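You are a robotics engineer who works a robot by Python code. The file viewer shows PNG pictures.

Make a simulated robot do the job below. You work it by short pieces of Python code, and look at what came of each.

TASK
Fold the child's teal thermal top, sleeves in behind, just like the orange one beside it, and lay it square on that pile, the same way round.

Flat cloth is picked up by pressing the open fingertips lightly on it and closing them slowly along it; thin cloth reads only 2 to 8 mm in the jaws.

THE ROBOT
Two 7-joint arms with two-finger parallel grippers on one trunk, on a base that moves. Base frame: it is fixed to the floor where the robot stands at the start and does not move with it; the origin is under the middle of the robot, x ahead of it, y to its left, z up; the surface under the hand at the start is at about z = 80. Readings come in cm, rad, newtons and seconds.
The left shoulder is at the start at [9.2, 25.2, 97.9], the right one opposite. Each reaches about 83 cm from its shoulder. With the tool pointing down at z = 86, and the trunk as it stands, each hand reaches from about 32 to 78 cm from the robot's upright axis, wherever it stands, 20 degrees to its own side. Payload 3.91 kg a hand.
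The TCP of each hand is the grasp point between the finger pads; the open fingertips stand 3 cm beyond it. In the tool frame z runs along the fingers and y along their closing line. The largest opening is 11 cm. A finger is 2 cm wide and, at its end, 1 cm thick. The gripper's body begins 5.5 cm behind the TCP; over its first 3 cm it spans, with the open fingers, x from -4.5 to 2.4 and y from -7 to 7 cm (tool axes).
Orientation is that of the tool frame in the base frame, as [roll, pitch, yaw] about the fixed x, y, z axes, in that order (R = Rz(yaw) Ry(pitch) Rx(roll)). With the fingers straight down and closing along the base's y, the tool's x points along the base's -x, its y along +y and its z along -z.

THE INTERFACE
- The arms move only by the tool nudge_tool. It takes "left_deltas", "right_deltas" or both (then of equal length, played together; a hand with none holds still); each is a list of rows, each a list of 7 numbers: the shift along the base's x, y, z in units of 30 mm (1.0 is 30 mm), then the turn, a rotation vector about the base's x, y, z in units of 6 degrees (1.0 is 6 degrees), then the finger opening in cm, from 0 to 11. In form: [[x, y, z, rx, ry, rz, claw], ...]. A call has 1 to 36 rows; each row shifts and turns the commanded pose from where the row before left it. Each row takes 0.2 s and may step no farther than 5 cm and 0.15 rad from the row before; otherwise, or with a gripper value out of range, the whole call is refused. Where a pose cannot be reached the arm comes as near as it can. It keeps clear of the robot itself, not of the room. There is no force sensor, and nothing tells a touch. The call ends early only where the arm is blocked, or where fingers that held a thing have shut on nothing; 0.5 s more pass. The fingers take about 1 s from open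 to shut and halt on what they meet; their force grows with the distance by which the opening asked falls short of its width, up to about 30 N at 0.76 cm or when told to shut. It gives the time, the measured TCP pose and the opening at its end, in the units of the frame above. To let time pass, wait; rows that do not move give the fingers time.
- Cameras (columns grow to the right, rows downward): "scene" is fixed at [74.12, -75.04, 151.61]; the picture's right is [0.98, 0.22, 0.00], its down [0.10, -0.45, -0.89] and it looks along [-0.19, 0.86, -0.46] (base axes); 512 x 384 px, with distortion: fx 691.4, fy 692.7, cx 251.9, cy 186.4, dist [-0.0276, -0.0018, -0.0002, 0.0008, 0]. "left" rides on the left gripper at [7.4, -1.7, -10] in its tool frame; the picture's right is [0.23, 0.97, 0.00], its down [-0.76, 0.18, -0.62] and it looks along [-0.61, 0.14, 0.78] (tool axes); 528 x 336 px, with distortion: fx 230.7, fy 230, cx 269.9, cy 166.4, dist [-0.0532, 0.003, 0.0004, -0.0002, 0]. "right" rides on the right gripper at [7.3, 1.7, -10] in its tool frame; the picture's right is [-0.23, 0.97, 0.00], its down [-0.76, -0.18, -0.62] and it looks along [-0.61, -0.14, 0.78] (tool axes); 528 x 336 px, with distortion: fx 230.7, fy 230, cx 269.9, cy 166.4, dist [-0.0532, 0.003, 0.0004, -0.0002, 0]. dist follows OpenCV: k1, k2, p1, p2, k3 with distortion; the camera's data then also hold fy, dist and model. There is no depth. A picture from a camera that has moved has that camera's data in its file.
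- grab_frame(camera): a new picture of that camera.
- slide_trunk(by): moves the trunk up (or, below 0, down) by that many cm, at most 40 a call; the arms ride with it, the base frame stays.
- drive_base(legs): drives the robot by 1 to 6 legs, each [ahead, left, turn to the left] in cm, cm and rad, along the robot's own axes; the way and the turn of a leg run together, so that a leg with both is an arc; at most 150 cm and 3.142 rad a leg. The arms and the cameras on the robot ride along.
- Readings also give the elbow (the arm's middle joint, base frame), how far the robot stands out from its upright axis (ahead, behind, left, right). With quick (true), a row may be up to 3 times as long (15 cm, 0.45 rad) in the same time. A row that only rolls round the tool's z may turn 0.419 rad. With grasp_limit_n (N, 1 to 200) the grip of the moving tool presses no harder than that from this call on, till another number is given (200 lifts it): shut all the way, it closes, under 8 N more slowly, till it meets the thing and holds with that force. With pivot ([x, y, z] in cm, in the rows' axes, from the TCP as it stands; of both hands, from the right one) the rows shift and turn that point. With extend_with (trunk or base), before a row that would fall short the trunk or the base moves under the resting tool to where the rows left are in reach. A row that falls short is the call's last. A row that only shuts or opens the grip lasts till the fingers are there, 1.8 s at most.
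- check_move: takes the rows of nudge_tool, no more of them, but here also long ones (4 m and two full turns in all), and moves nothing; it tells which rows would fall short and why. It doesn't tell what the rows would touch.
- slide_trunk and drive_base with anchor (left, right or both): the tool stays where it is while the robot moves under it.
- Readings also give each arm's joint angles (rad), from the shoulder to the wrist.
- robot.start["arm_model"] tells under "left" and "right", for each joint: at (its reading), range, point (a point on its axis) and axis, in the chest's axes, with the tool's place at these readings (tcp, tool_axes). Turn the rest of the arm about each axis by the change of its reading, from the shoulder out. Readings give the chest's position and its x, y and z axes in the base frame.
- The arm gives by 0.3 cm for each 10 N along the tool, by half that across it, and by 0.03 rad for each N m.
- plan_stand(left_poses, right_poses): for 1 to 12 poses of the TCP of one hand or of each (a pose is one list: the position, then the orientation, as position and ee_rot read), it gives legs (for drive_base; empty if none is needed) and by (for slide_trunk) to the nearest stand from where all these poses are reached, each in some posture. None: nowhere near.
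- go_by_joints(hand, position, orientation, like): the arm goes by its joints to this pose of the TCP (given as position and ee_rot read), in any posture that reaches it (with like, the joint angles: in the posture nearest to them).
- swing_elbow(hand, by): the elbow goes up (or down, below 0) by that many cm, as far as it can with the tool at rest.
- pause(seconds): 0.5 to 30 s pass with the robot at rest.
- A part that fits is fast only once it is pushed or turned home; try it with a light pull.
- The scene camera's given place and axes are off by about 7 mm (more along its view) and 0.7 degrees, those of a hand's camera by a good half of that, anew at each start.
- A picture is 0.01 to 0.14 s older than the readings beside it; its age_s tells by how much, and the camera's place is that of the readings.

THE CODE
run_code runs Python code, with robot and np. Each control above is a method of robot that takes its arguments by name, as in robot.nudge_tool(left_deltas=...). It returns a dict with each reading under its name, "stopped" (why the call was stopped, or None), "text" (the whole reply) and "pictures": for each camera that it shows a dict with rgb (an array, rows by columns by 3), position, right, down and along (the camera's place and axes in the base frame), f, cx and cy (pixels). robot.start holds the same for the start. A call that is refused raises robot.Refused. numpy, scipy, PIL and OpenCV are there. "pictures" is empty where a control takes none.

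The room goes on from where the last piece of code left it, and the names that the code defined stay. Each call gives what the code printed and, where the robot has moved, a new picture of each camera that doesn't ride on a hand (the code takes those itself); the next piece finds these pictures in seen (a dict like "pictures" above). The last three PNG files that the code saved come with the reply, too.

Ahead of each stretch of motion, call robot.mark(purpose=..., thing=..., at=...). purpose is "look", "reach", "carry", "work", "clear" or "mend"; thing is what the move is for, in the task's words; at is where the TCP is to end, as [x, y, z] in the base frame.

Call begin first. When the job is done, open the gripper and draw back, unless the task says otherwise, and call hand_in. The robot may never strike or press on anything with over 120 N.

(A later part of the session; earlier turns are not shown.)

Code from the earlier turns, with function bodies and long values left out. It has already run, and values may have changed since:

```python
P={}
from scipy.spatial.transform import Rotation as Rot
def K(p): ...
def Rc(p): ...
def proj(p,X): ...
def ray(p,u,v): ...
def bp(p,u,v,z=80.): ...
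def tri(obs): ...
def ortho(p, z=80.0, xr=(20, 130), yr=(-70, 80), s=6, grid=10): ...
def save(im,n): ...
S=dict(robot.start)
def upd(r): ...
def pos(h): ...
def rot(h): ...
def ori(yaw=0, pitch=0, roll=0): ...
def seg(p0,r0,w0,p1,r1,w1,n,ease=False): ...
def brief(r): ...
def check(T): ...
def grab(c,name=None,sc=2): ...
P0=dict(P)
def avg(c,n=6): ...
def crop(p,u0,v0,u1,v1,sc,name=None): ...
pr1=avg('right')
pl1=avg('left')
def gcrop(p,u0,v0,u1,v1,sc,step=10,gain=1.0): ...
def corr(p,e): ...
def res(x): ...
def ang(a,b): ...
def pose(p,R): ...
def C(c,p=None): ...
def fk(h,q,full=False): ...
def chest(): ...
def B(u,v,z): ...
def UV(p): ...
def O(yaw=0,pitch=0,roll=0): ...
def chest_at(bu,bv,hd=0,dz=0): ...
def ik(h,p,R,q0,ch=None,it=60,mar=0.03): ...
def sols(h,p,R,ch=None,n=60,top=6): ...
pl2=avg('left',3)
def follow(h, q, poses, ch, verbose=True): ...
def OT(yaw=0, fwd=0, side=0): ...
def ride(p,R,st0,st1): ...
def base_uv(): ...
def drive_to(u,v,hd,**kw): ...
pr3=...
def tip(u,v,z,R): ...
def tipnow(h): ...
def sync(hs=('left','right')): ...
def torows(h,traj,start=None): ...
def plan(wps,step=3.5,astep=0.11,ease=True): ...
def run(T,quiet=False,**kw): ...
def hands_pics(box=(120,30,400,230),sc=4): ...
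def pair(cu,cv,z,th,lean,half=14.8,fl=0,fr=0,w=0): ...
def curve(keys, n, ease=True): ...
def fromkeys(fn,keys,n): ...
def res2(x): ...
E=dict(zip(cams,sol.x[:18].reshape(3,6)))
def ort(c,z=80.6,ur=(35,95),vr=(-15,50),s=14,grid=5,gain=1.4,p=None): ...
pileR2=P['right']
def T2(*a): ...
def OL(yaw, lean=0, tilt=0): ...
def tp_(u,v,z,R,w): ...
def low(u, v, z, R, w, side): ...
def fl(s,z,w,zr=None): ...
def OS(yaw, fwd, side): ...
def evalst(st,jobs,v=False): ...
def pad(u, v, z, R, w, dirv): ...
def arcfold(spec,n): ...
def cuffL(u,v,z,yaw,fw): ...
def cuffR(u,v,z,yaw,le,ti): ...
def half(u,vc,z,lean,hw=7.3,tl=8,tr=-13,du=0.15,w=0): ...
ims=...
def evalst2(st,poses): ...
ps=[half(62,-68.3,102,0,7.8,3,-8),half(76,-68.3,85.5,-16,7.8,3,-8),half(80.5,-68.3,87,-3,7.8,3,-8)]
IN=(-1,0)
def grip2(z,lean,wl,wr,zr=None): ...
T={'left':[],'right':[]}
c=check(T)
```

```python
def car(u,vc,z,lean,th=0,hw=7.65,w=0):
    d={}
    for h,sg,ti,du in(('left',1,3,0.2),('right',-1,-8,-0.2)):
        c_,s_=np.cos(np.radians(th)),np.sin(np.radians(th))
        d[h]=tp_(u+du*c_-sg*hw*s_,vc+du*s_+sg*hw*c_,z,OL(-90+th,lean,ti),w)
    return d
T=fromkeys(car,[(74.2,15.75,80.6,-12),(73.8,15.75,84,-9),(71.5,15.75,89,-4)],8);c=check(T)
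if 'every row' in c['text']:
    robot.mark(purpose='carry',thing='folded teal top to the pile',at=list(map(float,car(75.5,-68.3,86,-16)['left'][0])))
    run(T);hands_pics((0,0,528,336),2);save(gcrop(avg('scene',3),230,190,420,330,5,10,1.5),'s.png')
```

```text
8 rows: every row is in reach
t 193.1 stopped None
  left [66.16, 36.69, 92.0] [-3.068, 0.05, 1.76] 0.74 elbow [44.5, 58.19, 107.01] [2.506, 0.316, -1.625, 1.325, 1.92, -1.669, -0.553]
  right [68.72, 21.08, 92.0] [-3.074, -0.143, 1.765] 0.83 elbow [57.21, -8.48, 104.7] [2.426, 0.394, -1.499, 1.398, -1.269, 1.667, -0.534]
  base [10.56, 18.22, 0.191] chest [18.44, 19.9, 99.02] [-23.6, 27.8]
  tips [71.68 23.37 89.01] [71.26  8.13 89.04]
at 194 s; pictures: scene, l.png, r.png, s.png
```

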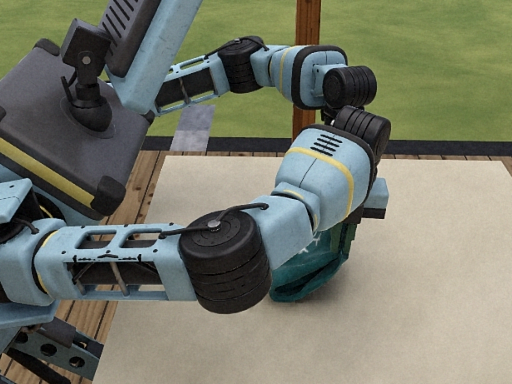

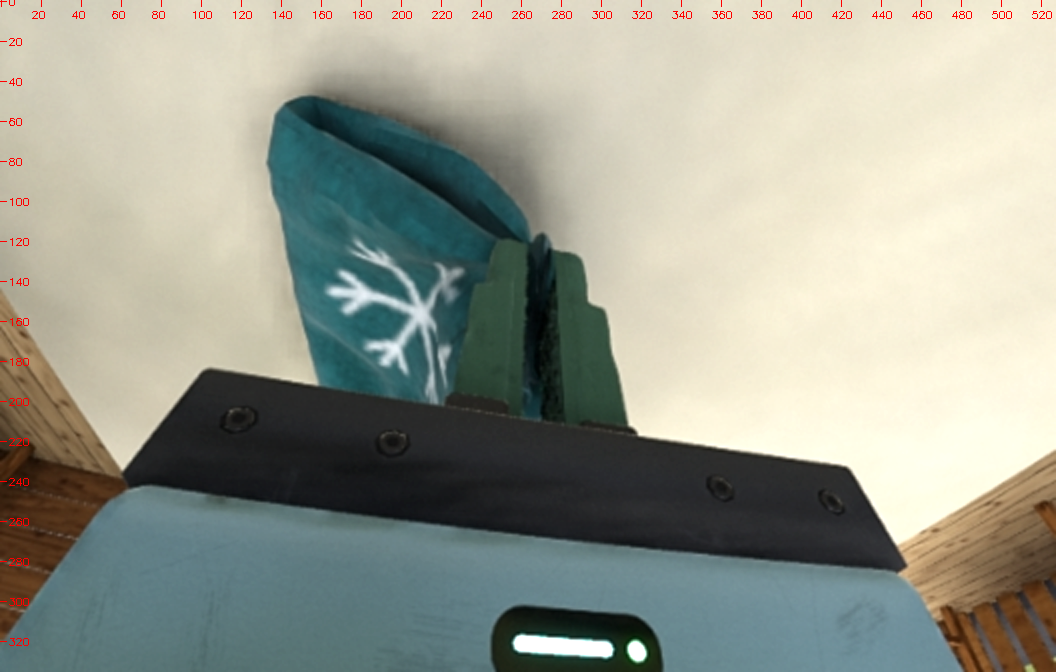

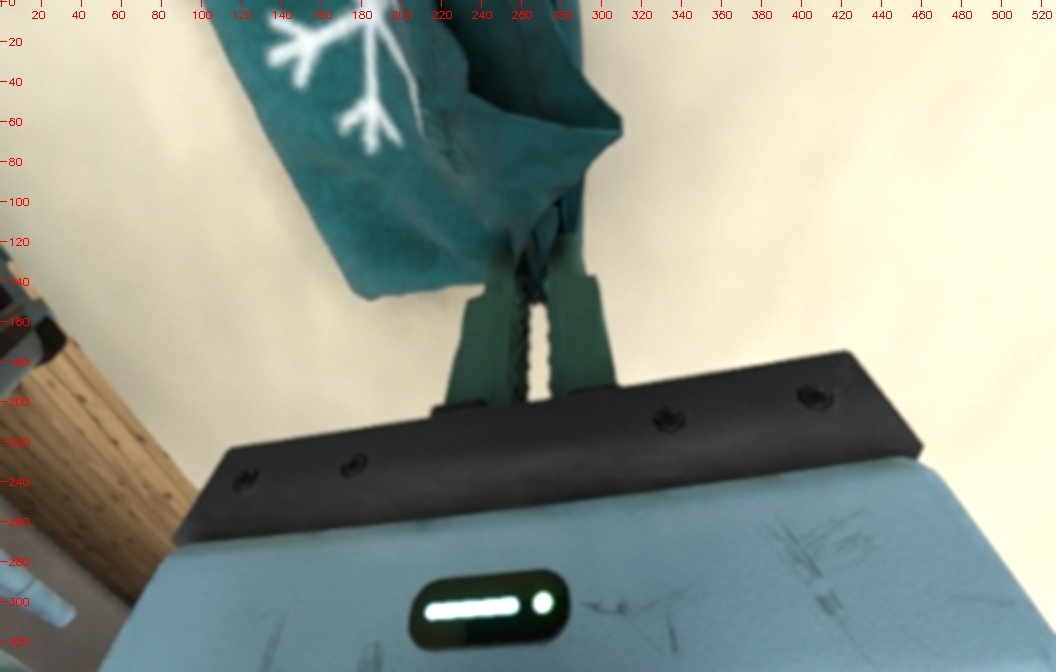

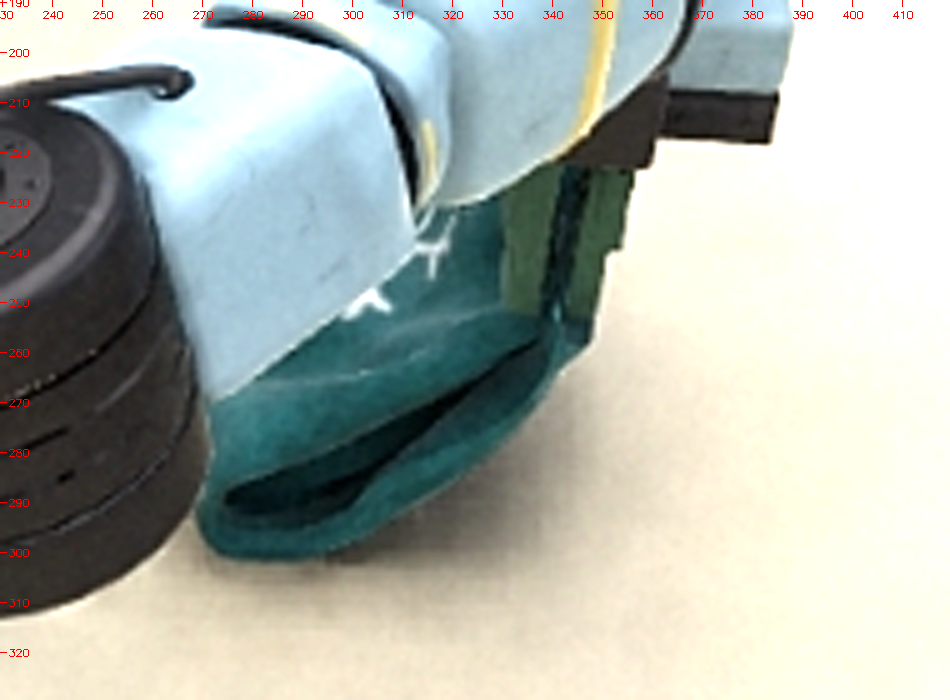

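```python
T=fromkeys(car,[(71.5,15.75,89,-4),(66.5,15.75,94,0),(63,15.75,99,2),(62,15.75,107,3)],12);c=check(T)
if 'every row' in c['text']:
    r=run(T)
    if not r['stopped'] and min(S['left_width'],S['right_width'])>0.55:
        r=drive_to(16.3,-52,-10.5);sync();print(r['stopped'],tipnow('left').round(1),tipnow('right').round(1))
    hands_pics((0,0,528,336),2)
```

```text
12 rows: every row is in reach
t 198.4 stopped None
  left [56.42, 34.82, 110.07] [3.089, 0.052, 1.764] 0.74 elbow [38.91, 58.79, 116.9] [2.847, 0.365, -1.473, 1.463, 2.119, -1.857, -0.344]
  right [58.97, 19.23, 110.01] [3.088, -0.141, 1.765] 0.8 elbow [53.3, -10.3, 114.21] [2.742, 0.424, -1.321, 1.529, -1.073, 1.868, -0.288]
  base [10.55, 18.22, 0.191] chest [18.48, 19.89, 98.91] [-23.6, 27.8]
  tips [ 62.14  23.37 107.08] [ 61.7    8.15 107.04]
t 205.2 stopped None
  left [74.04, -39.98, 110.06] [3.087, 0.052, 1.587] 0.74 elbow [61.0, -13.29, 116.9] [2.847, 0.367, -1.475, 1.464, 2.117, -1.855, -0.342]
  right [73.75, -55.78, 109.97] [3.086, -0.141, 1.585] 0.8 elbow [62.9, -83.8, 114.2] [2.742, 0.424, -1.321, 1.529, -1.075, 1.868, -0.288]
  base [26.25, -48.17, 0.015] chest [34.03, -47.89, 98.9] [-23.6, 27.9]
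base uv (np.float64(16.7), np.float64(-52.3), np.float64(-10.0))
None [ 65.3 -53.4 107.1] [ 62.1 -68.3 107. ]
at 205 s; pictures: scene, l.png, r.png
```

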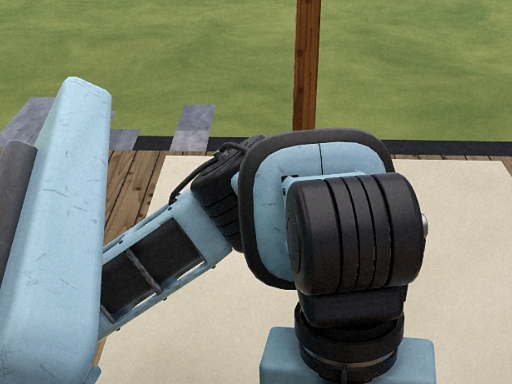

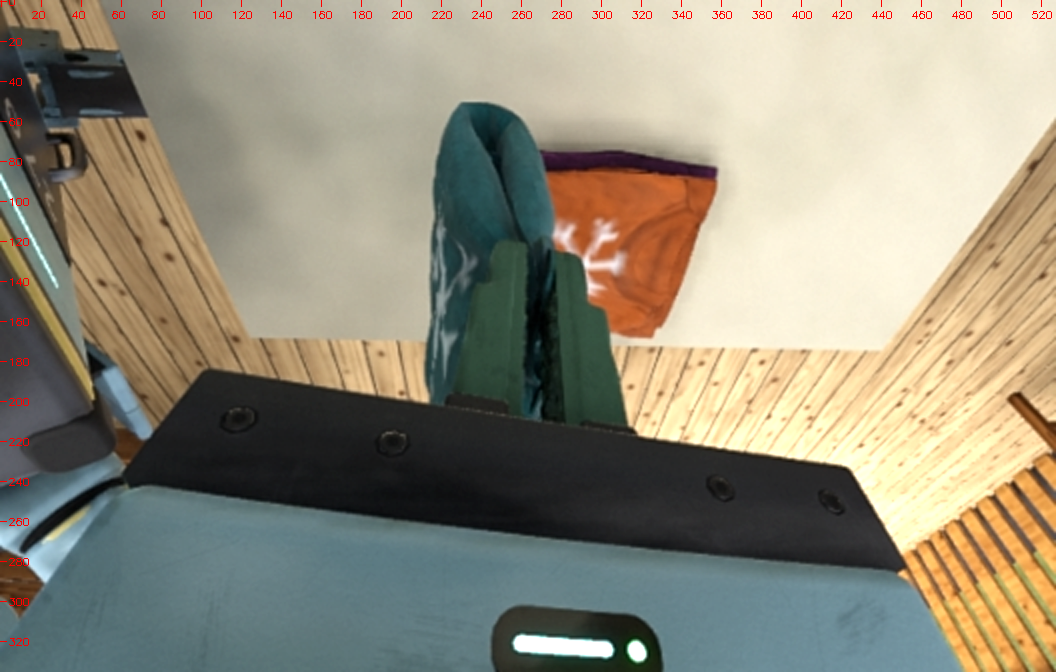

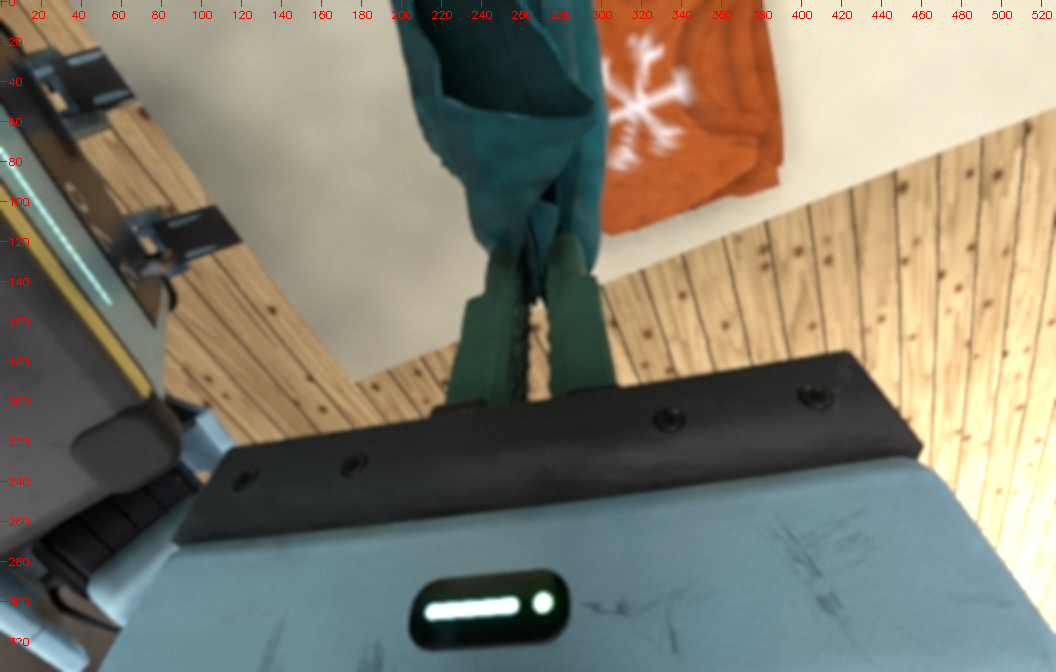

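```python
avg('left',5);avg('right',5);pl5=P['left'];pr5=P['right']
save(gcrop(pl5,260,60,380,180,8,10,1.0),'l.png');save(gcrop(pr5,285,0,405,125,8,10,1.0),'r.png')
a=ort('left',z=83,ur=(58,88),vr=(-83,-53),s=18,grid=2,gain=1.0);b=ort('right',z=83,ur=(58,88),vr=(-83,-53),s=18,grid=2,gain=1.0)
save(np.hstack([a,b]),'o.png')
```

```text
at 205 s; pictures: l.png, r.png, o.png
```

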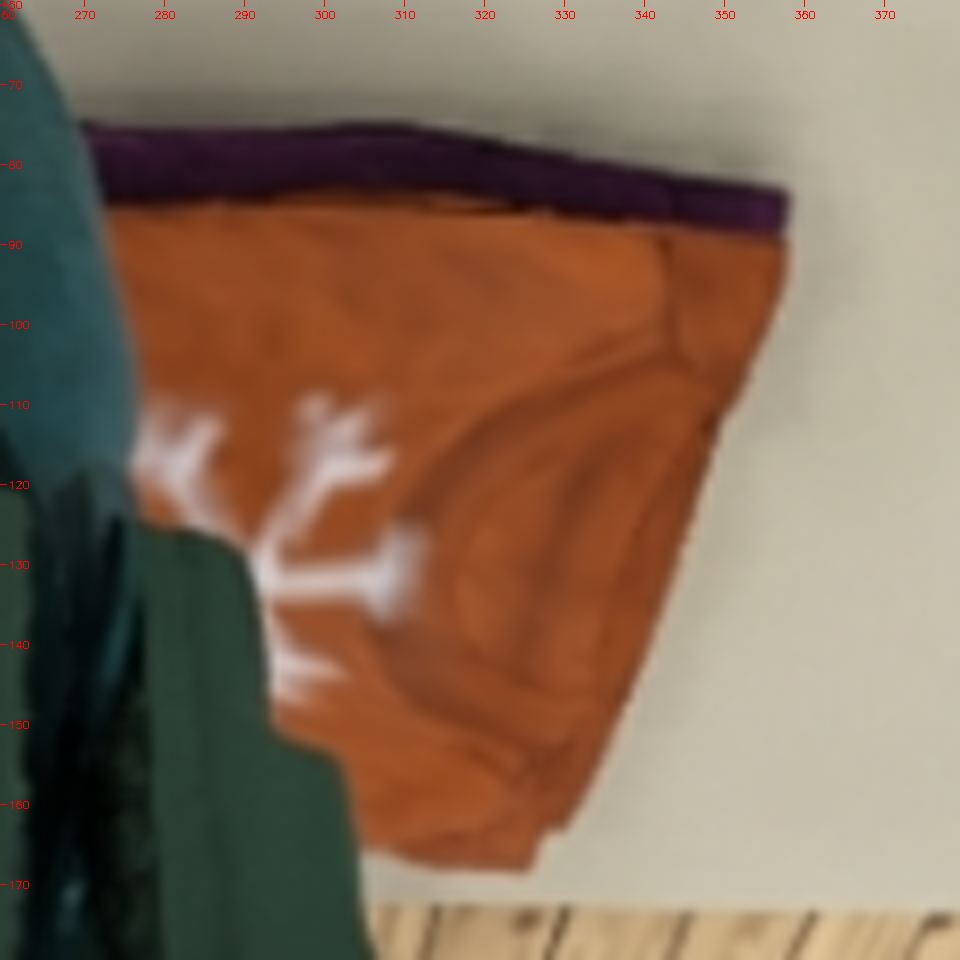

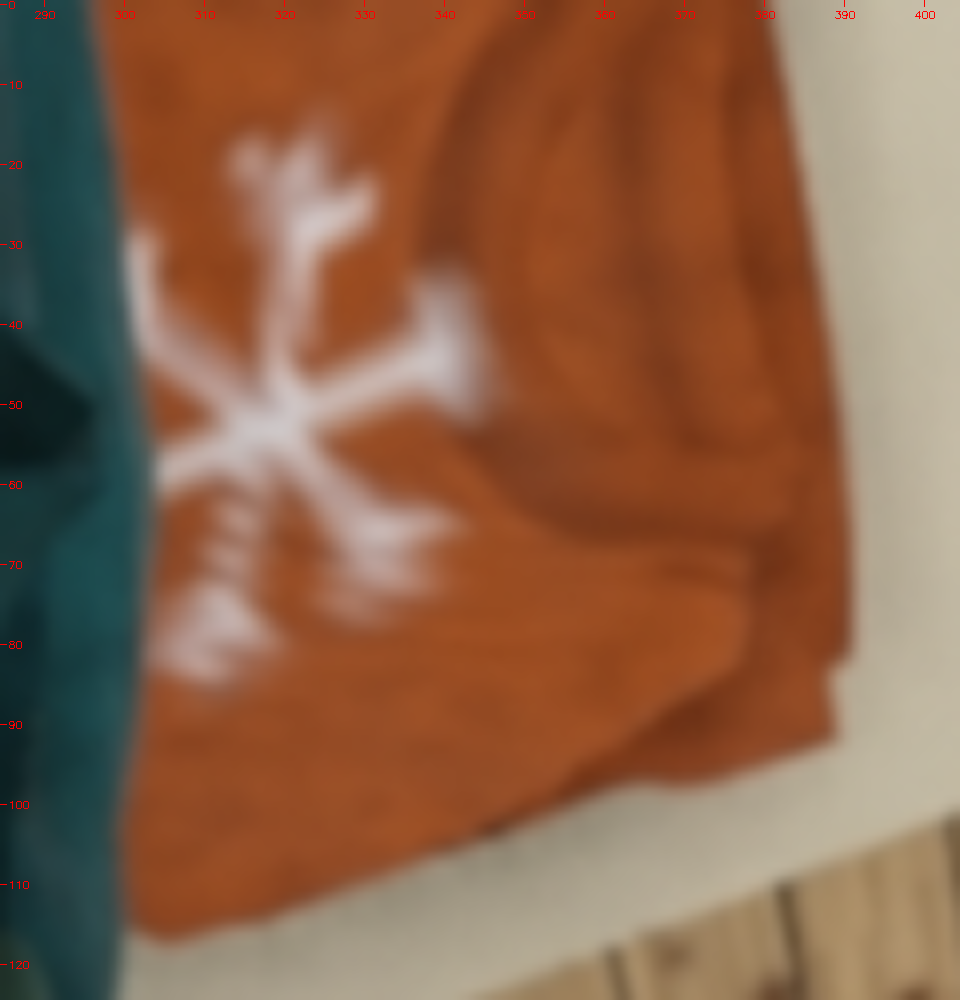

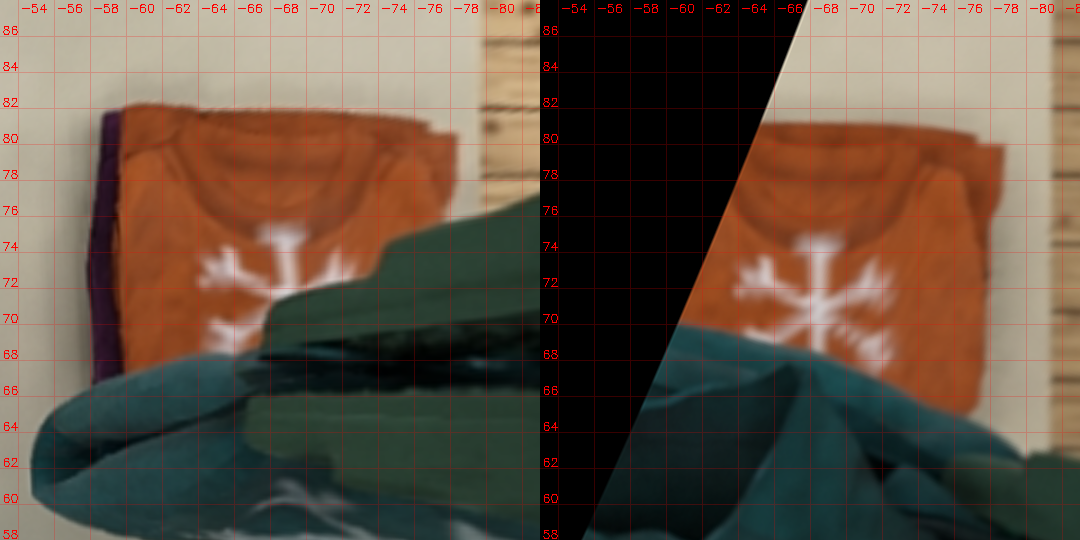

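```python
def T3(*a):
    X,r=tri([(C(c,p),u,v) for c,p,u,v in a]);print(UV(X).round(1),[x.tolist() for x in r]);return UV(X)
print('flake');T3(('left',pl5,292,131),('right',pr5,318,52.5));T3(('left',pl5,292,131),('right',pr5,318,52.5),('right',pr1,228.3,114.8))
print('hem R');T3(('left',pl5,325.7,168.2),('right',pr5,389,92.5));T3(('left',pl5,325.7,168.2),('right',pr5,389,92.5),('right',pr1,227.5,142.5))
print('hem L');T3(('left',pl5,358,89.5),('right',pr1,279,117),('left',pl1,7.2,69.5))
for z in(82.5,83.5):
    print(z,'near edge',[UV(bp(C('right',pr1),*uv,z)).round(1).tolist() for uv in[(225.5,72),(208,85),(191,101),(185.5,108)]],'left edge',[UV(bp(C('left',pl5),*uv,z)).round(1).tolist() for uv in[(273,85),(305,84),(345,88)]],'right',[UV(bp(C('right',pr5),*uv,z)).round(1).tolist() for uv in[(305,118),(340,106),(370,98)]])
# hanging length of the bundle
cl=C('left',pl5)
for z in(90,91,92,93):print(z,UV(bp(cl,237,51,z)).round(1))
```

```text
flake
[ 71.1 -68.2  83.7] [[-2.4, -0.1], [2.8, -1.4]]
[ 71.1 -68.   84.4] [[-2.0, 0.6], [3.1, -2.8], [-0.6, -0.5]]
hem R
[ 80.8 -79.5  81.6] [[-1.4, -0.3], [2.0, -0.7]]
[ 80.7 -78.9  82.3] [[-0.8, 0.0], [2.6, -2.4], [-1.2, -0.2]]
hem L
[ 82.4 -60.1  82.4] [[0.1, 0.7], [0.2, -0.9], [-0.1, 0.4]]
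82.5 near edge [[63.2, -60.3, 82.5], [62.9, -65.7, 82.5], [63.3, -72.4, 82.5], [63.7, -75.3, 82.5]] left edge [[67.4, -60.0, 82.5], [72.8, -59.6, 82.5], [79.9, -59.8, 82.5]] right [[65.4, -77.6, 82.5], [71.7, -78.0, 82.5], [76.9, -78.7, 82.5]]
83.5 near edge [[62.7, -59.8, 83.5], [62.4, -65.0, 83.5], [62.8, -71.5, 83.5], [63.2, -74.3, 83.5]] left edge [[67.3, -59.6, 83.5], [72.5, -59.2, 83.5], [79.4, -59.4, 83.5]] right [[65.4, -77.2, 83.5], [71.5, -77.6, 83.5], [76.5, -78.3, 83.5]]
90 [ 62.  -52.8  90. ]
91 [ 62.1 -52.5  91. ]
92 [ 62.2 -52.3  92. ]
93 [ 62.2 -52.   93. ]
at 205 s; pictures: none, as the robot has not moved
```

```python
tc=(tipnow('left')+tipnow('right'))/2
T=fromkeys(car,[(*tc,3,-10),(62,-66.5,104.5,3,-5),(61.3,-68.45,101.5,3,-3),(61.6,-68.45,98.6,2,-3),(65,-68.45,96.8,0,-3),(70,-68.45,93.3,-5,-3)],22)
T2_=fromkeys(car,[(70,-68.45,93.3,-5,-3),(74.5,-68.45,88.3,-12,-3),(76.3,-68.45,84.8,-18,-3)],8)
c=check({h:T[h]+T2_[h] for h in T})
if 'every row' in c['text']:
    robot.mark(purpose='carry',thing='folded teal top onto the orange one',at=list(map(float,T2_['left'][-1][0])))
    run(T);hands_pics((0,0,528,336),2)
```

```text
30 rows: every row is in reach
t 210.1 stopped None
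  left [81.07, -46.22, 96.22] [-3.056, 0.054, 1.707] 0.74 elbow [66.32, -19.3, 109.8] [2.592, 0.182, -1.602, 1.274, 2.014, -1.689, -0.323]
  right [82.84, -61.94, 96.29] [-3.054, -0.136, 1.705] 0.8 elbow [65.6, -86.4, 105.4] [2.459, 0.51, -1.415, 1.41, -1.236, 1.829, -0.712]
  base [26.25, -48.18, 0.015] chest [34.04, -47.88, 98.89] [-23.6, 27.9]
  tips [ 70.6  -60.86  93.24] [ 69.39 -76.07  93.33]
at 210 s; pictures: scene, l.png, r.png
```

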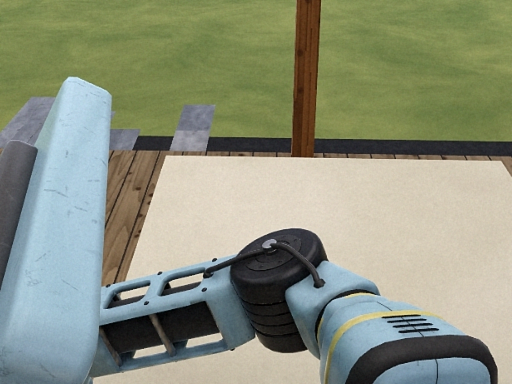

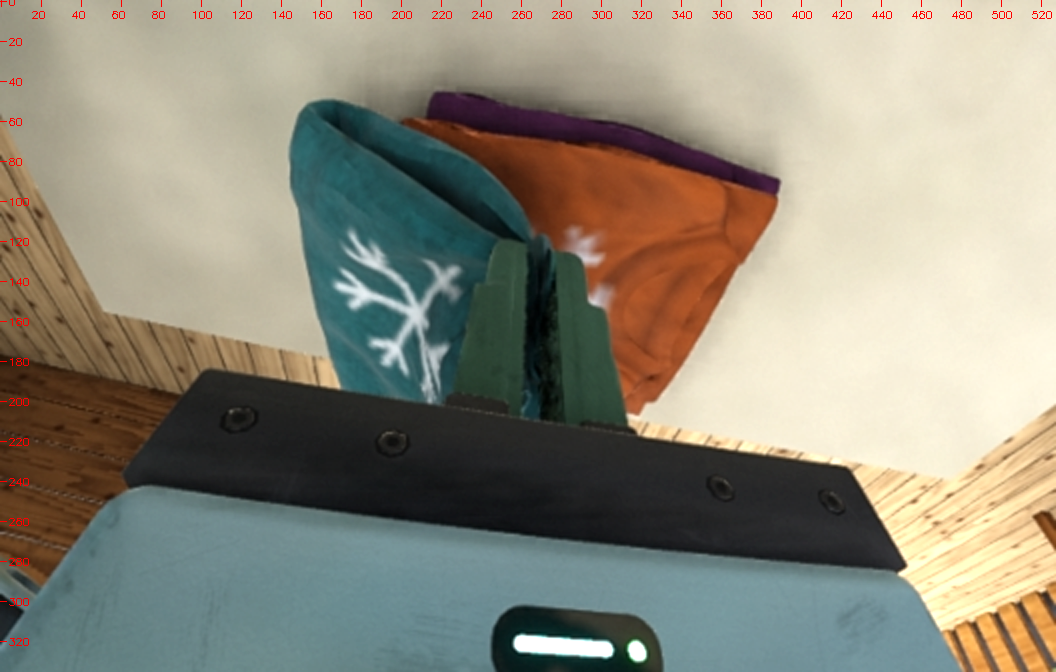

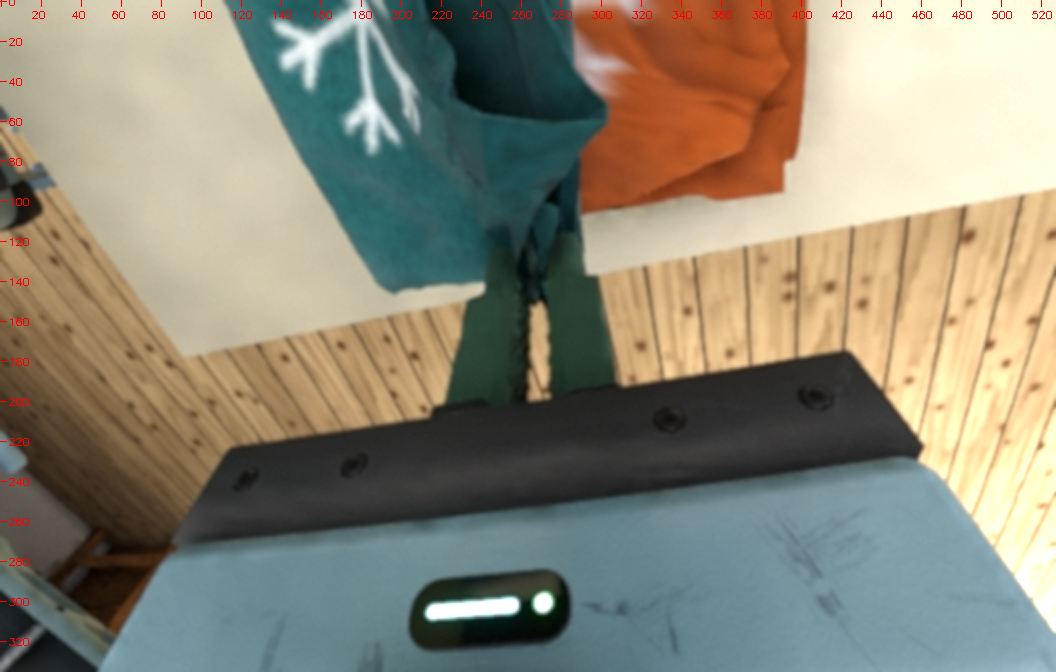

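```python
T=fromkeys(car,[(70,-68.45,93.3,-5,-3),(74.6,-68.45,89,-12,-3),(76.3,-68.45,85.2,-18,-3)],10);c=check(T)
if 'every row' in c['text']:
    run(T);hands_pics((0,0,528,336),2)
    a=ort('left',z=84.5,ur=(54,88),vr=(-83,-53),s=18,grid=2,gain=1.1);b=ort('right',z=84.5,ur=(54,88),vr=(-83,-53),s=18,grid=2,gain=1.1)
    save(np.hstack([a,b]),'o.png')
```

```text
10 rows: every row is in reach
t 212.8 stopped None
  left [87.83, -44.98, 88.1] [-2.829, 0.054, 1.707] 0.74 elbow [68.19, -25.9, 103.12] [2.389, -0.017, -1.649, 0.689, 2.018, -1.82, -0.703]
  right [89.65, -60.68, 88.11] [-2.831, -0.136, 1.708] 0.8 elbow [68.8, -76.89, 102.3] [2.361, 0.215, -1.581, 0.794, -1.216, 1.899, -1.077]
  base [26.25, -48.18, 0.015] chest [34.03, -47.89, 98.82] [-23.6, 27.9]
  tips [ 76.81 -60.88  85.25] [ 75.66 -76.1   85.28]
at 213 s; pictures: scene, l.png, r.png, o.png
```

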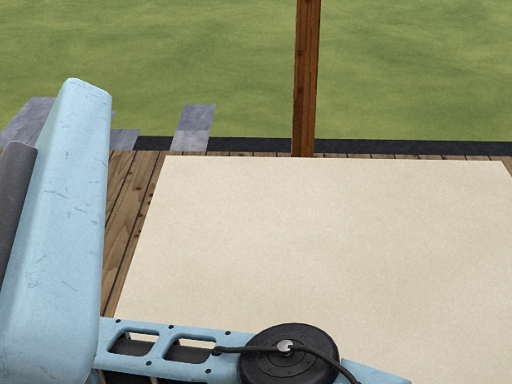

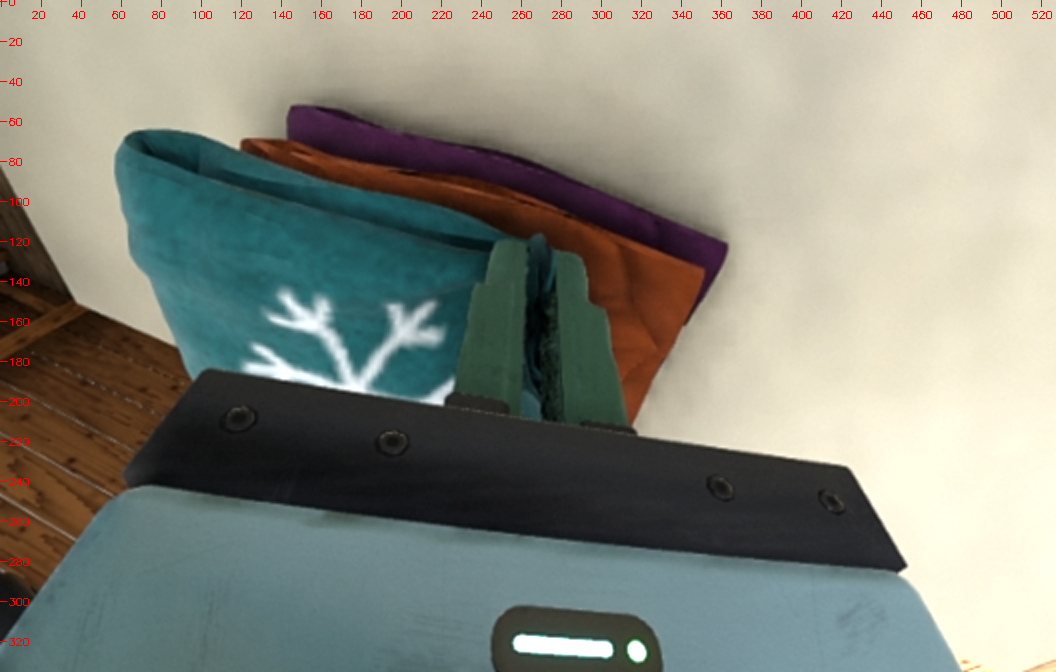

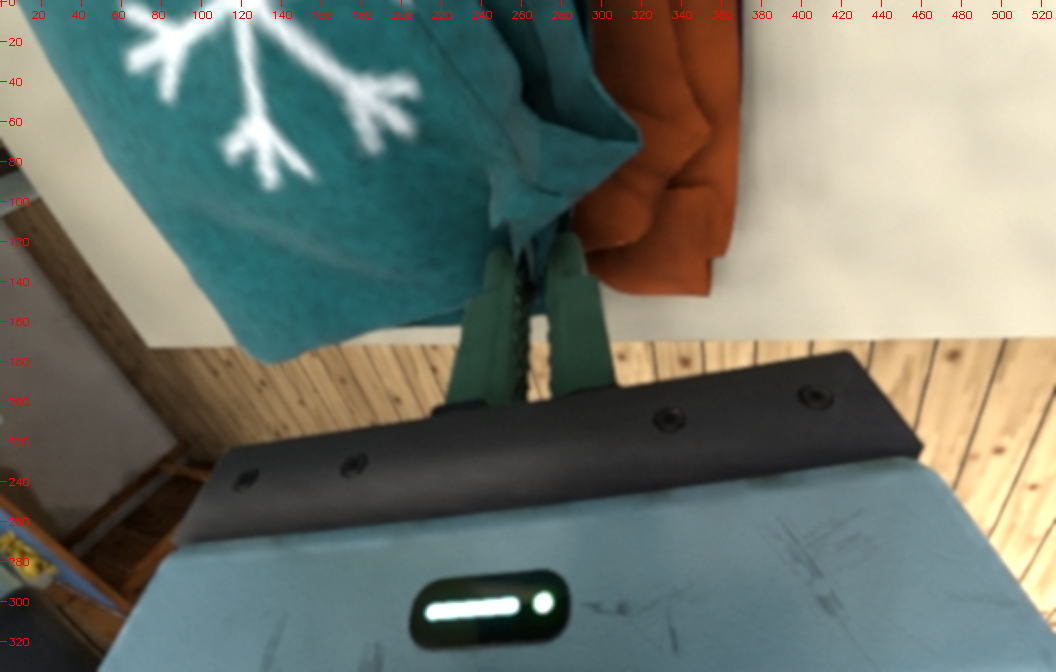

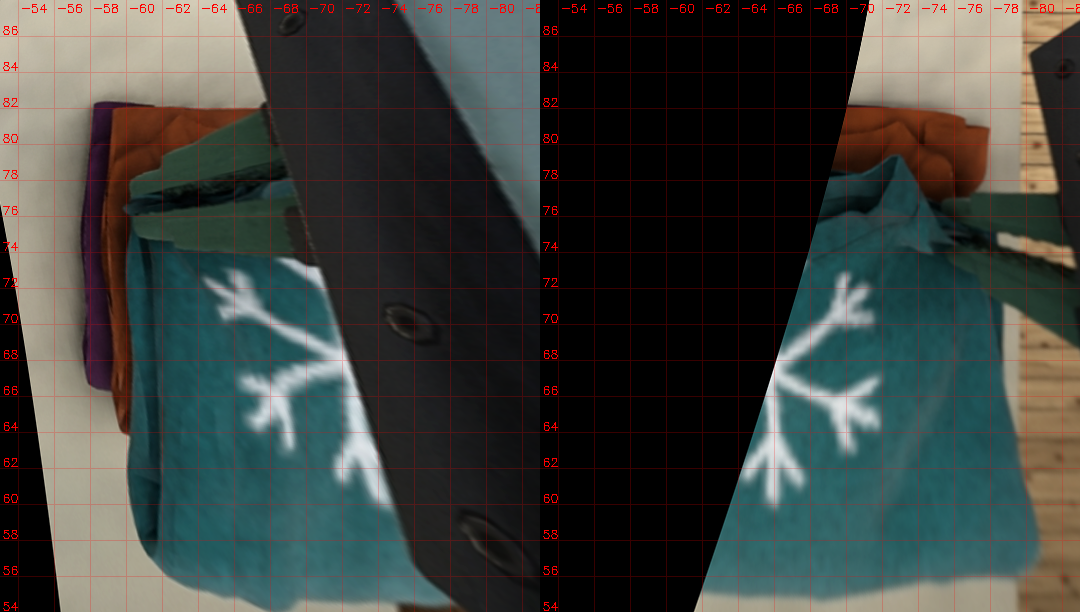

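```python
cl=C('left');cr=C('right')
for n_,c_,uv,zs in[('teal fold L',cl,(57,80),(84.5,85.3,86,86.8)),('teal loop inside',cl,(72,72),(84.5,85.3,86)),('orange near L',cl,(120,72),(82.5,83)),('purple near L',cl,(143,58),(80.5,81)),('teal fold R',cr,(130,180),(84.5,85.3,86)),('teal side R',cr,(200,163),(83.5,84,85)),('or hem R',cr,(355,146),(82,82.4)),('or hem L',cl,(351,134),(82,82.4))]:
    print(n_,[UV(bp(c_,*uv,z)).round(1).tolist() for z in zs])
print('flake');T2(('left',175,192),('right',122,-3))
```

```text
teal fold L [[55.8, -62.6, 84.5], [57.2, -62.0, 85.3], [58.4, -61.5, 86.0], [59.8, -60.9, 86.8]]
teal loop inside [[58.3, -61.3, 84.5], [59.5, -60.7, 85.3], [60.6, -60.3, 86.0]]
orange near L [[61.7, -61.0, 82.5], [62.2, -60.8, 83.0]]
purple near L [[62.6, -60.0, 80.5], [63.1, -59.8, 81.0]]
teal fold R [[57.0, -80.5, 84.5], [58.4, -79.9, 85.3], [59.7, -79.4, 86.0]]
teal side R [[67.0, -79.2, 83.5], [67.5, -78.9, 84.0], [68.5, -78.4, 85.0]]
or hem R [[80.8, -79.2, 82.0], [80.9, -78.9, 82.4]]
or hem L [[82.3, -60.5, 82.0], [82.2, -60.3, 82.4]]
flake
[ 70.8 -66.9  87.9] [[2.1, -0.6], [-3.3, 1.0]]
at 213 s; pictures: none, as the robot has not moved
```

```python
def campose(h,p,e):
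    # camera of hand h for a past TCP reading
    q=dict(P[h]);R_now=rot(h);R_old=Rot.from_euler('xyz',e);D=R_old*R_now.inv()
    q['position']=np.array(p)+D.apply(np.array(P[h]['position'])-pos(h))
    for k in('right','down','along'):q[k]=D.apply(P[h][k])
    return corr(q,E[h])
old=campose('right',[71.78,21.71,83.81],[-2.941,-0.147,1.759])
print('table, tips 74.0',[UV(bp(old,133,187,z)).round(1).tolist() for z in(82,82.5,83,83.5)])
print('pile, tips 75.7',[UV(bp(C('right'),133,180,z)).round(1).tolist() for z in(85.5,86,86.5,87,87.5)])
old=campose('left',[71.11,37.5,85.64],[-2.723,0.141,1.763])
print('table left',[UV(bp(old,97,68,z)).round(1).tolist() for z in(82,82.5,83,83.5)],[UV(bp(old,117,57,z)).round(1).tolist() for z in(81,81.5,82)])
print('pile left',[UV(bp(C('left'),57,82,z)).round(1).tolist() for z in(86,86.5,87,87.5)],[UV(bp(C('left'),70,72,z)).round(1).tolist() for z in(85,85.5,86,86.5)])
```

```text
table, tips 74.0 [[60.9, 4.9, 82.0], [61.6, 5.3, 82.5], [62.3, 5.6, 83.0], [63.0, 6.0, 83.5]]
pile, tips 75.7 [[59.3, -79.8, 85.5], [60.1, -79.4, 86.0], [61.0, -79.1, 86.5], [61.9, -78.7, 87.0], [62.8, -78.3, 87.5]]
table left [[57.3, 21.4, 82.0], [58.2, 21.9, 82.5], [59.0, 22.3, 83.0], [59.9, 22.7, 83.5]] [[59.3, 22.7, 81.0], [60.0, 23.1, 81.5], [60.7, 23.5, 82.0]]
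pile left [[58.3, -61.7, 86.0], [59.2, -61.3, 86.5], [60.0, -60.9, 87.0], [60.9, -60.5, 87.5]] [[58.8, -61.0, 85.0], [59.6, -60.7, 85.5], [60.4, -60.4, 86.0], [61.2, -60.0, 86.5]]
at 213 s; pictures: none, as the robot has not moved
```

```python
wp=[dict(car(77.3,-68.2,84.7,-17,-3),n=4),dict(car(78.2,-68.2,84.7,-15,-3,w=3.4),n=4),dict(car(82.3,-68.2,85.9,-2,-3,w=4),n=5,ease=False),dict(car(82,-68.2,90,3,-3,w=4.5),n=2,ease=False),
    {'left':tp_(76,-52,101,OL(-90,4,3),8),'right':tp_(73,-72,103,OL(-120,6,-10),8)}]
T=plan(wp);c=check(T)
if 'every row' in c['text']:
    robot.mark(purpose='clear',thing='teal top on the pile',at=list(map(float,T['left'][-1][0])))
    run(T);hands_pics((0,0,528,336),2)
    a=ort('left',z=85.5,ur=(54,88),vr=(-83,-53),s=18,grid=2,gain=1.2);b=ort('right',z=85.5,ur=(54,88),vr=(-83,-53),s=18,grid=2,gain=1.2)
    save(np.hstack([a,b]),'o.png')
```

```text
20 rows: every row is in reach
t 220.9 stopped None
  left [84.23, -36.55, 103.94] [3.072, 0.054, 1.758] 8.0 elbow [63.2, -13.71, 113.69] [2.742, 0.353, -1.63, 1.26, 1.97, -1.754, -0.452]
  right [84.84, -57.3, 105.98] [3.035, -0.174, 1.236] 8.0 elbow [64.2, -82.2, 112.99] [2.71, 0.377, -1.511, 1.285, -1.244, 1.726, -0.239]
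  base [26.25, -48.18, 0.015] chest [34.05, -47.87, 98.86] [-23.6, 27.9]
  tips [ 76.01 -51.98 100.95] [ 73.01 -72.02 103.04]
at 221 s; pictures: scene, l.png, r.png, o.png
```

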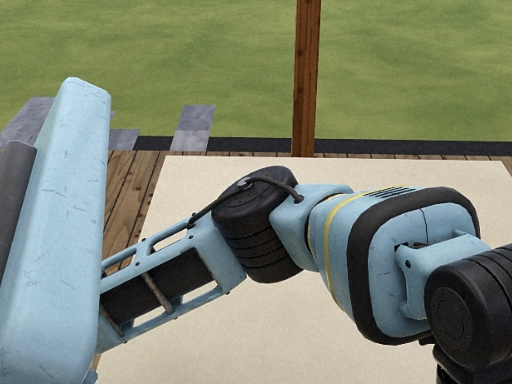

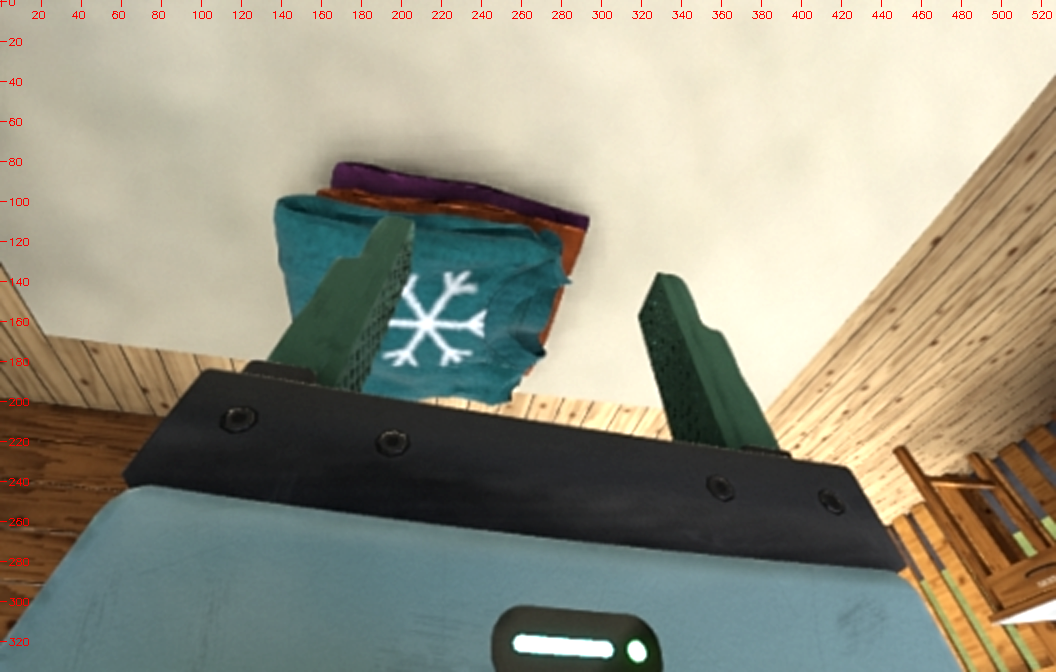

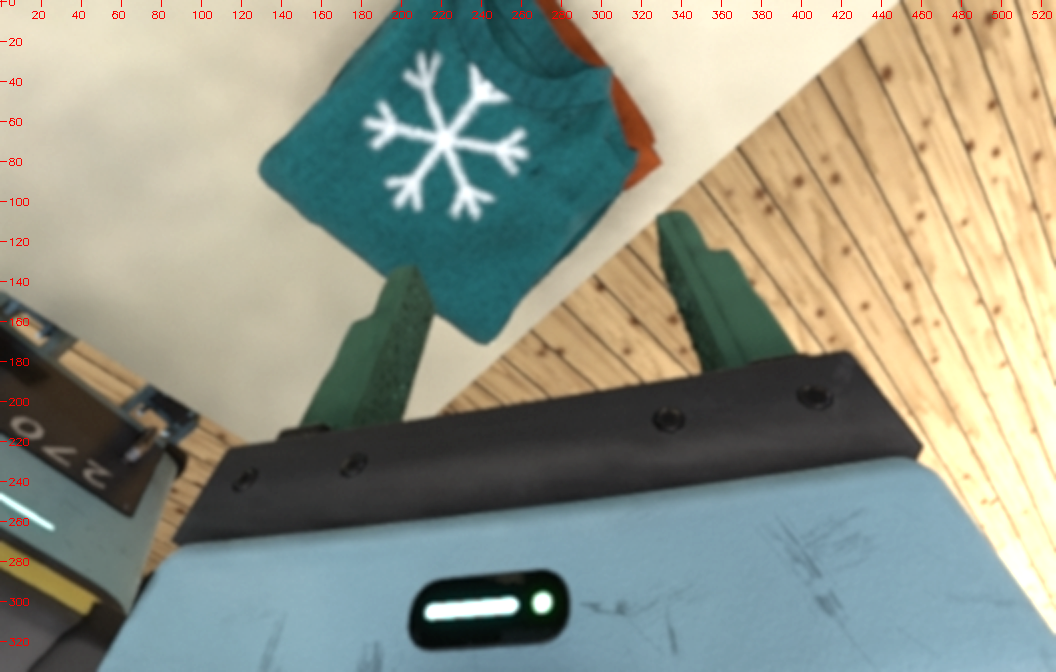

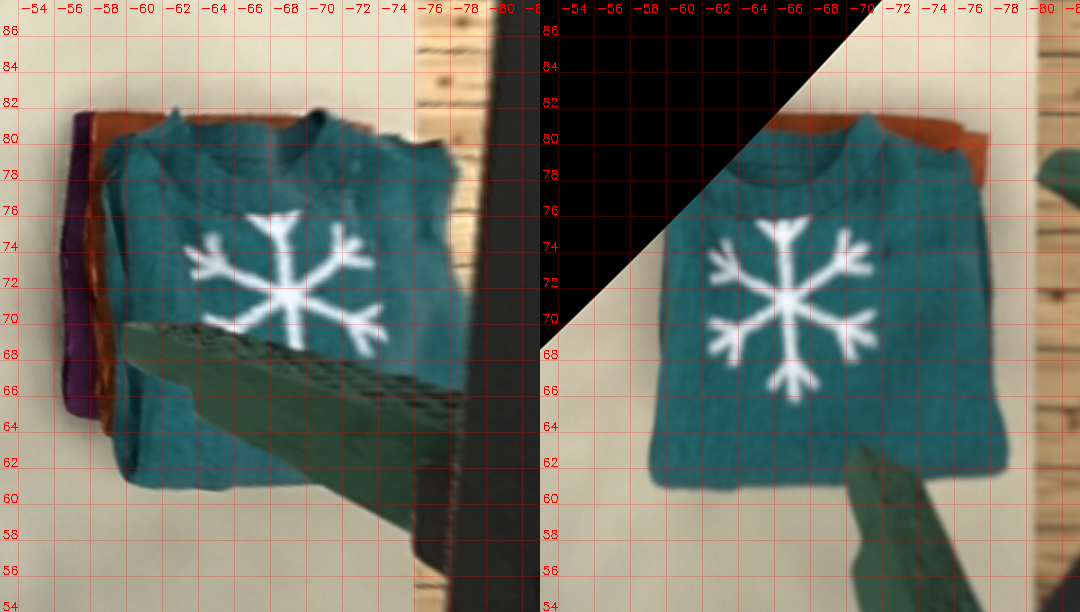

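```python
avg('left',6);avg('right',6)
save(gcrop(P['left'],125,70,305,210,6,10,1.3),'l.png');save(gcrop(P['right'],120,0,340,180,5,10,1.3),'r.png')
print('flake');T2(('left',213,161.5),('right',221.5,69.5))
print('collar R');T2(('left',272,175.5),('right',304.5,33.5))
print('shoulder R');T2(('left',255,198),('right',317,77))
print('fold L');T2(('left',137,104),('right',129,84))
cl=C('left');cr=C('right')
for n_,c_,uv,zs in[('fold L',cr,(129,84),(85,85.5,86)),('fold mid',cr,(170,120),(85.5,86.5)),('fold R',cr,(242,171),(85,85.5,86)),('side R',cr,(290,119),(83.5,84.5)),('or hem R',cr,(330,80),(82.3,)),('or hem L',cl,(292,115),(82.3,)),('collar L',cl,(285,139),(84.5,85.5)),('sh L',cl,(279,120),(84,85)),('or near L',cl,(158,96),(82.5,83))]:
    print(n_,[UV(bp(c_,*uv,z)).round(1).tolist() for z in zs])
```

```text
flake
[ 71.7 -66.8  88. ] [[-0.5, 0.0], [0.4, -0.5]]
collar R
[ 82.  -71.1  84.7] [[-0.6, -0.1], [0.6, -0.8]]
shoulder R
[ 79.7 -75.9  86.3] [[-1.3, -0.1], [1.2, -1.5]]
fold L
[ 62.  -59.6  87.2] [[1.8, -0.1], [-1.0, 1.2]]
fold L [[61.2, -59.1, 85.0], [61.4, -59.2, 85.5], [61.6, -59.3, 86.0]]
fold mid [[61.1, -65.9, 85.5], [61.6, -66.0, 86.5]]
fold R [[61.8, -78.9, 85.0], [62.0, -78.7, 85.5], [62.3, -78.5, 86.0]]
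side R [[72.9, -78.5, 83.5], [73.0, -78.2, 84.5]]
or hem R [[81.0, -78.7, 82.3]]
or hem L [[82.7, -59.9, 82.3]]
collar L [[82.2, -63.1, 84.5], [81.9, -62.4, 85.5]]
sh L [[80.5, -60.2, 84.0], [80.2, -59.7, 85.0]]
or near L [[62.8, -60.7, 82.5], [63.0, -60.4, 83.0]]
at 221 s; pictures: l.png, r.png
```

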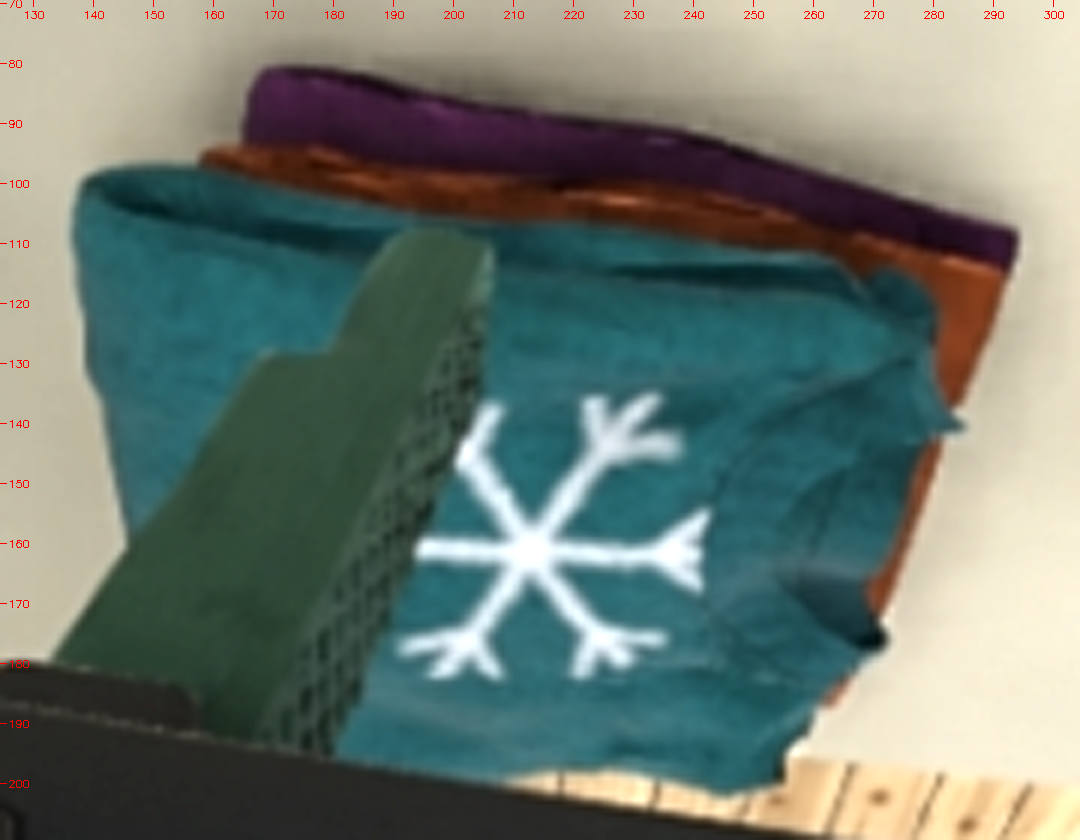

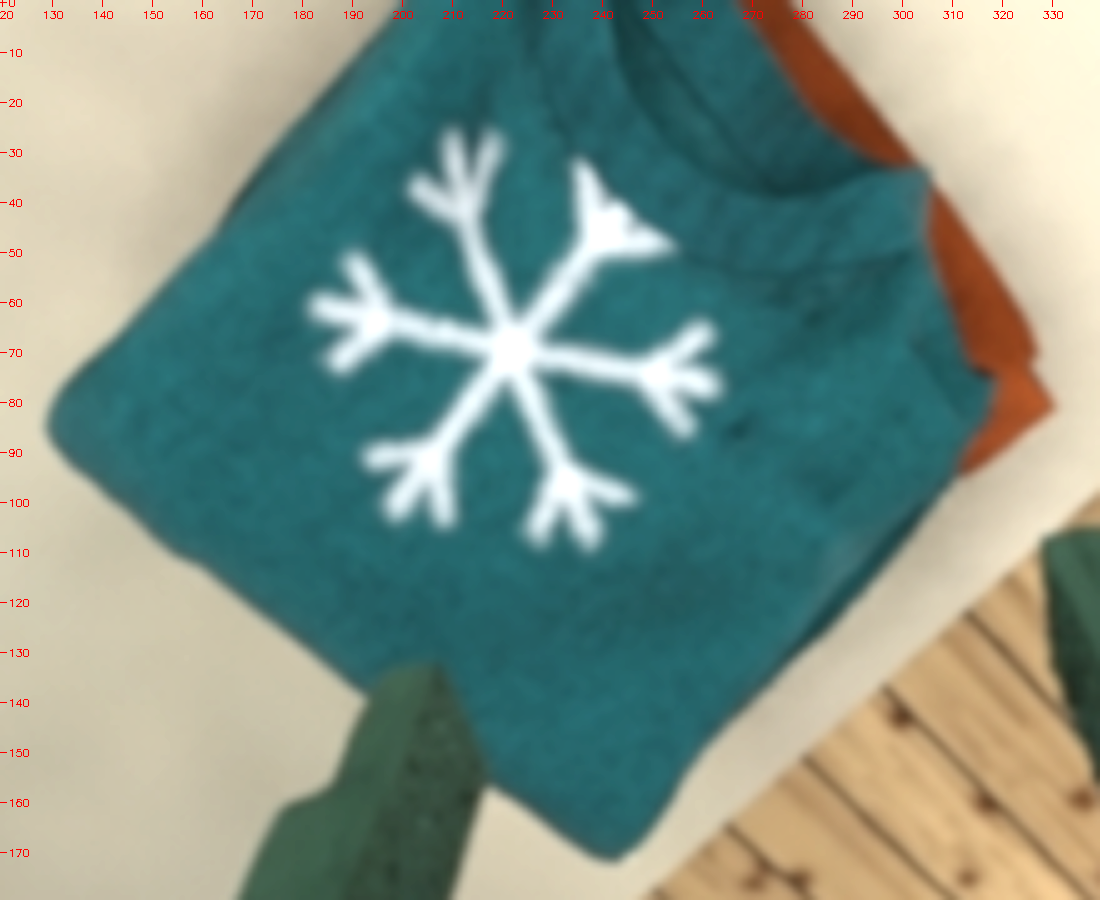

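```python
T=plan([{'left':tp_(60,-38,106,OL(-75,6,3),11),'right':tp_(55,-76,106,OL(-60,8,0),11)}]);c=check(T)
if 'every row' in c['text']:
    robot.mark(purpose='clear',thing='teal top on the pile',at=list(map(float,T['right'][-1][0])))
    run(T);hands_pics((0,0,528,336),2)
    save(ort('left',z=85.5,ur=(54,88),vr=(-83,-53),s=22,grid=2,gain=1.2),'o.png')
```

```text
10 rows: every row is in reach
t 223.4 stopped None
  left [65.76, -25.96, 108.96] [3.039, 0.056, 2.019] 10.98 elbow [54.1, -0.09, 113.7] [2.894, 0.822, -1.395, 1.932, 2.176, -1.944, 0.134]
  right [68.12, -64.6, 109.02] [2.998, 0.0, 2.285] 10.82 elbow [59.0, -92.19, 112.53] [2.756, 0.705, -1.258, 1.861, -1.018, 1.92, -0.929]
  base [26.26, -48.18, 0.015] chest [34.01, -47.91, 98.97] [-23.6, 27.9]
  tips [ 60.   -38.01 105.98] [ 55.05 -76.1  106.05]
at 223 s; pictures: scene, l.png, r.png, o.png
```

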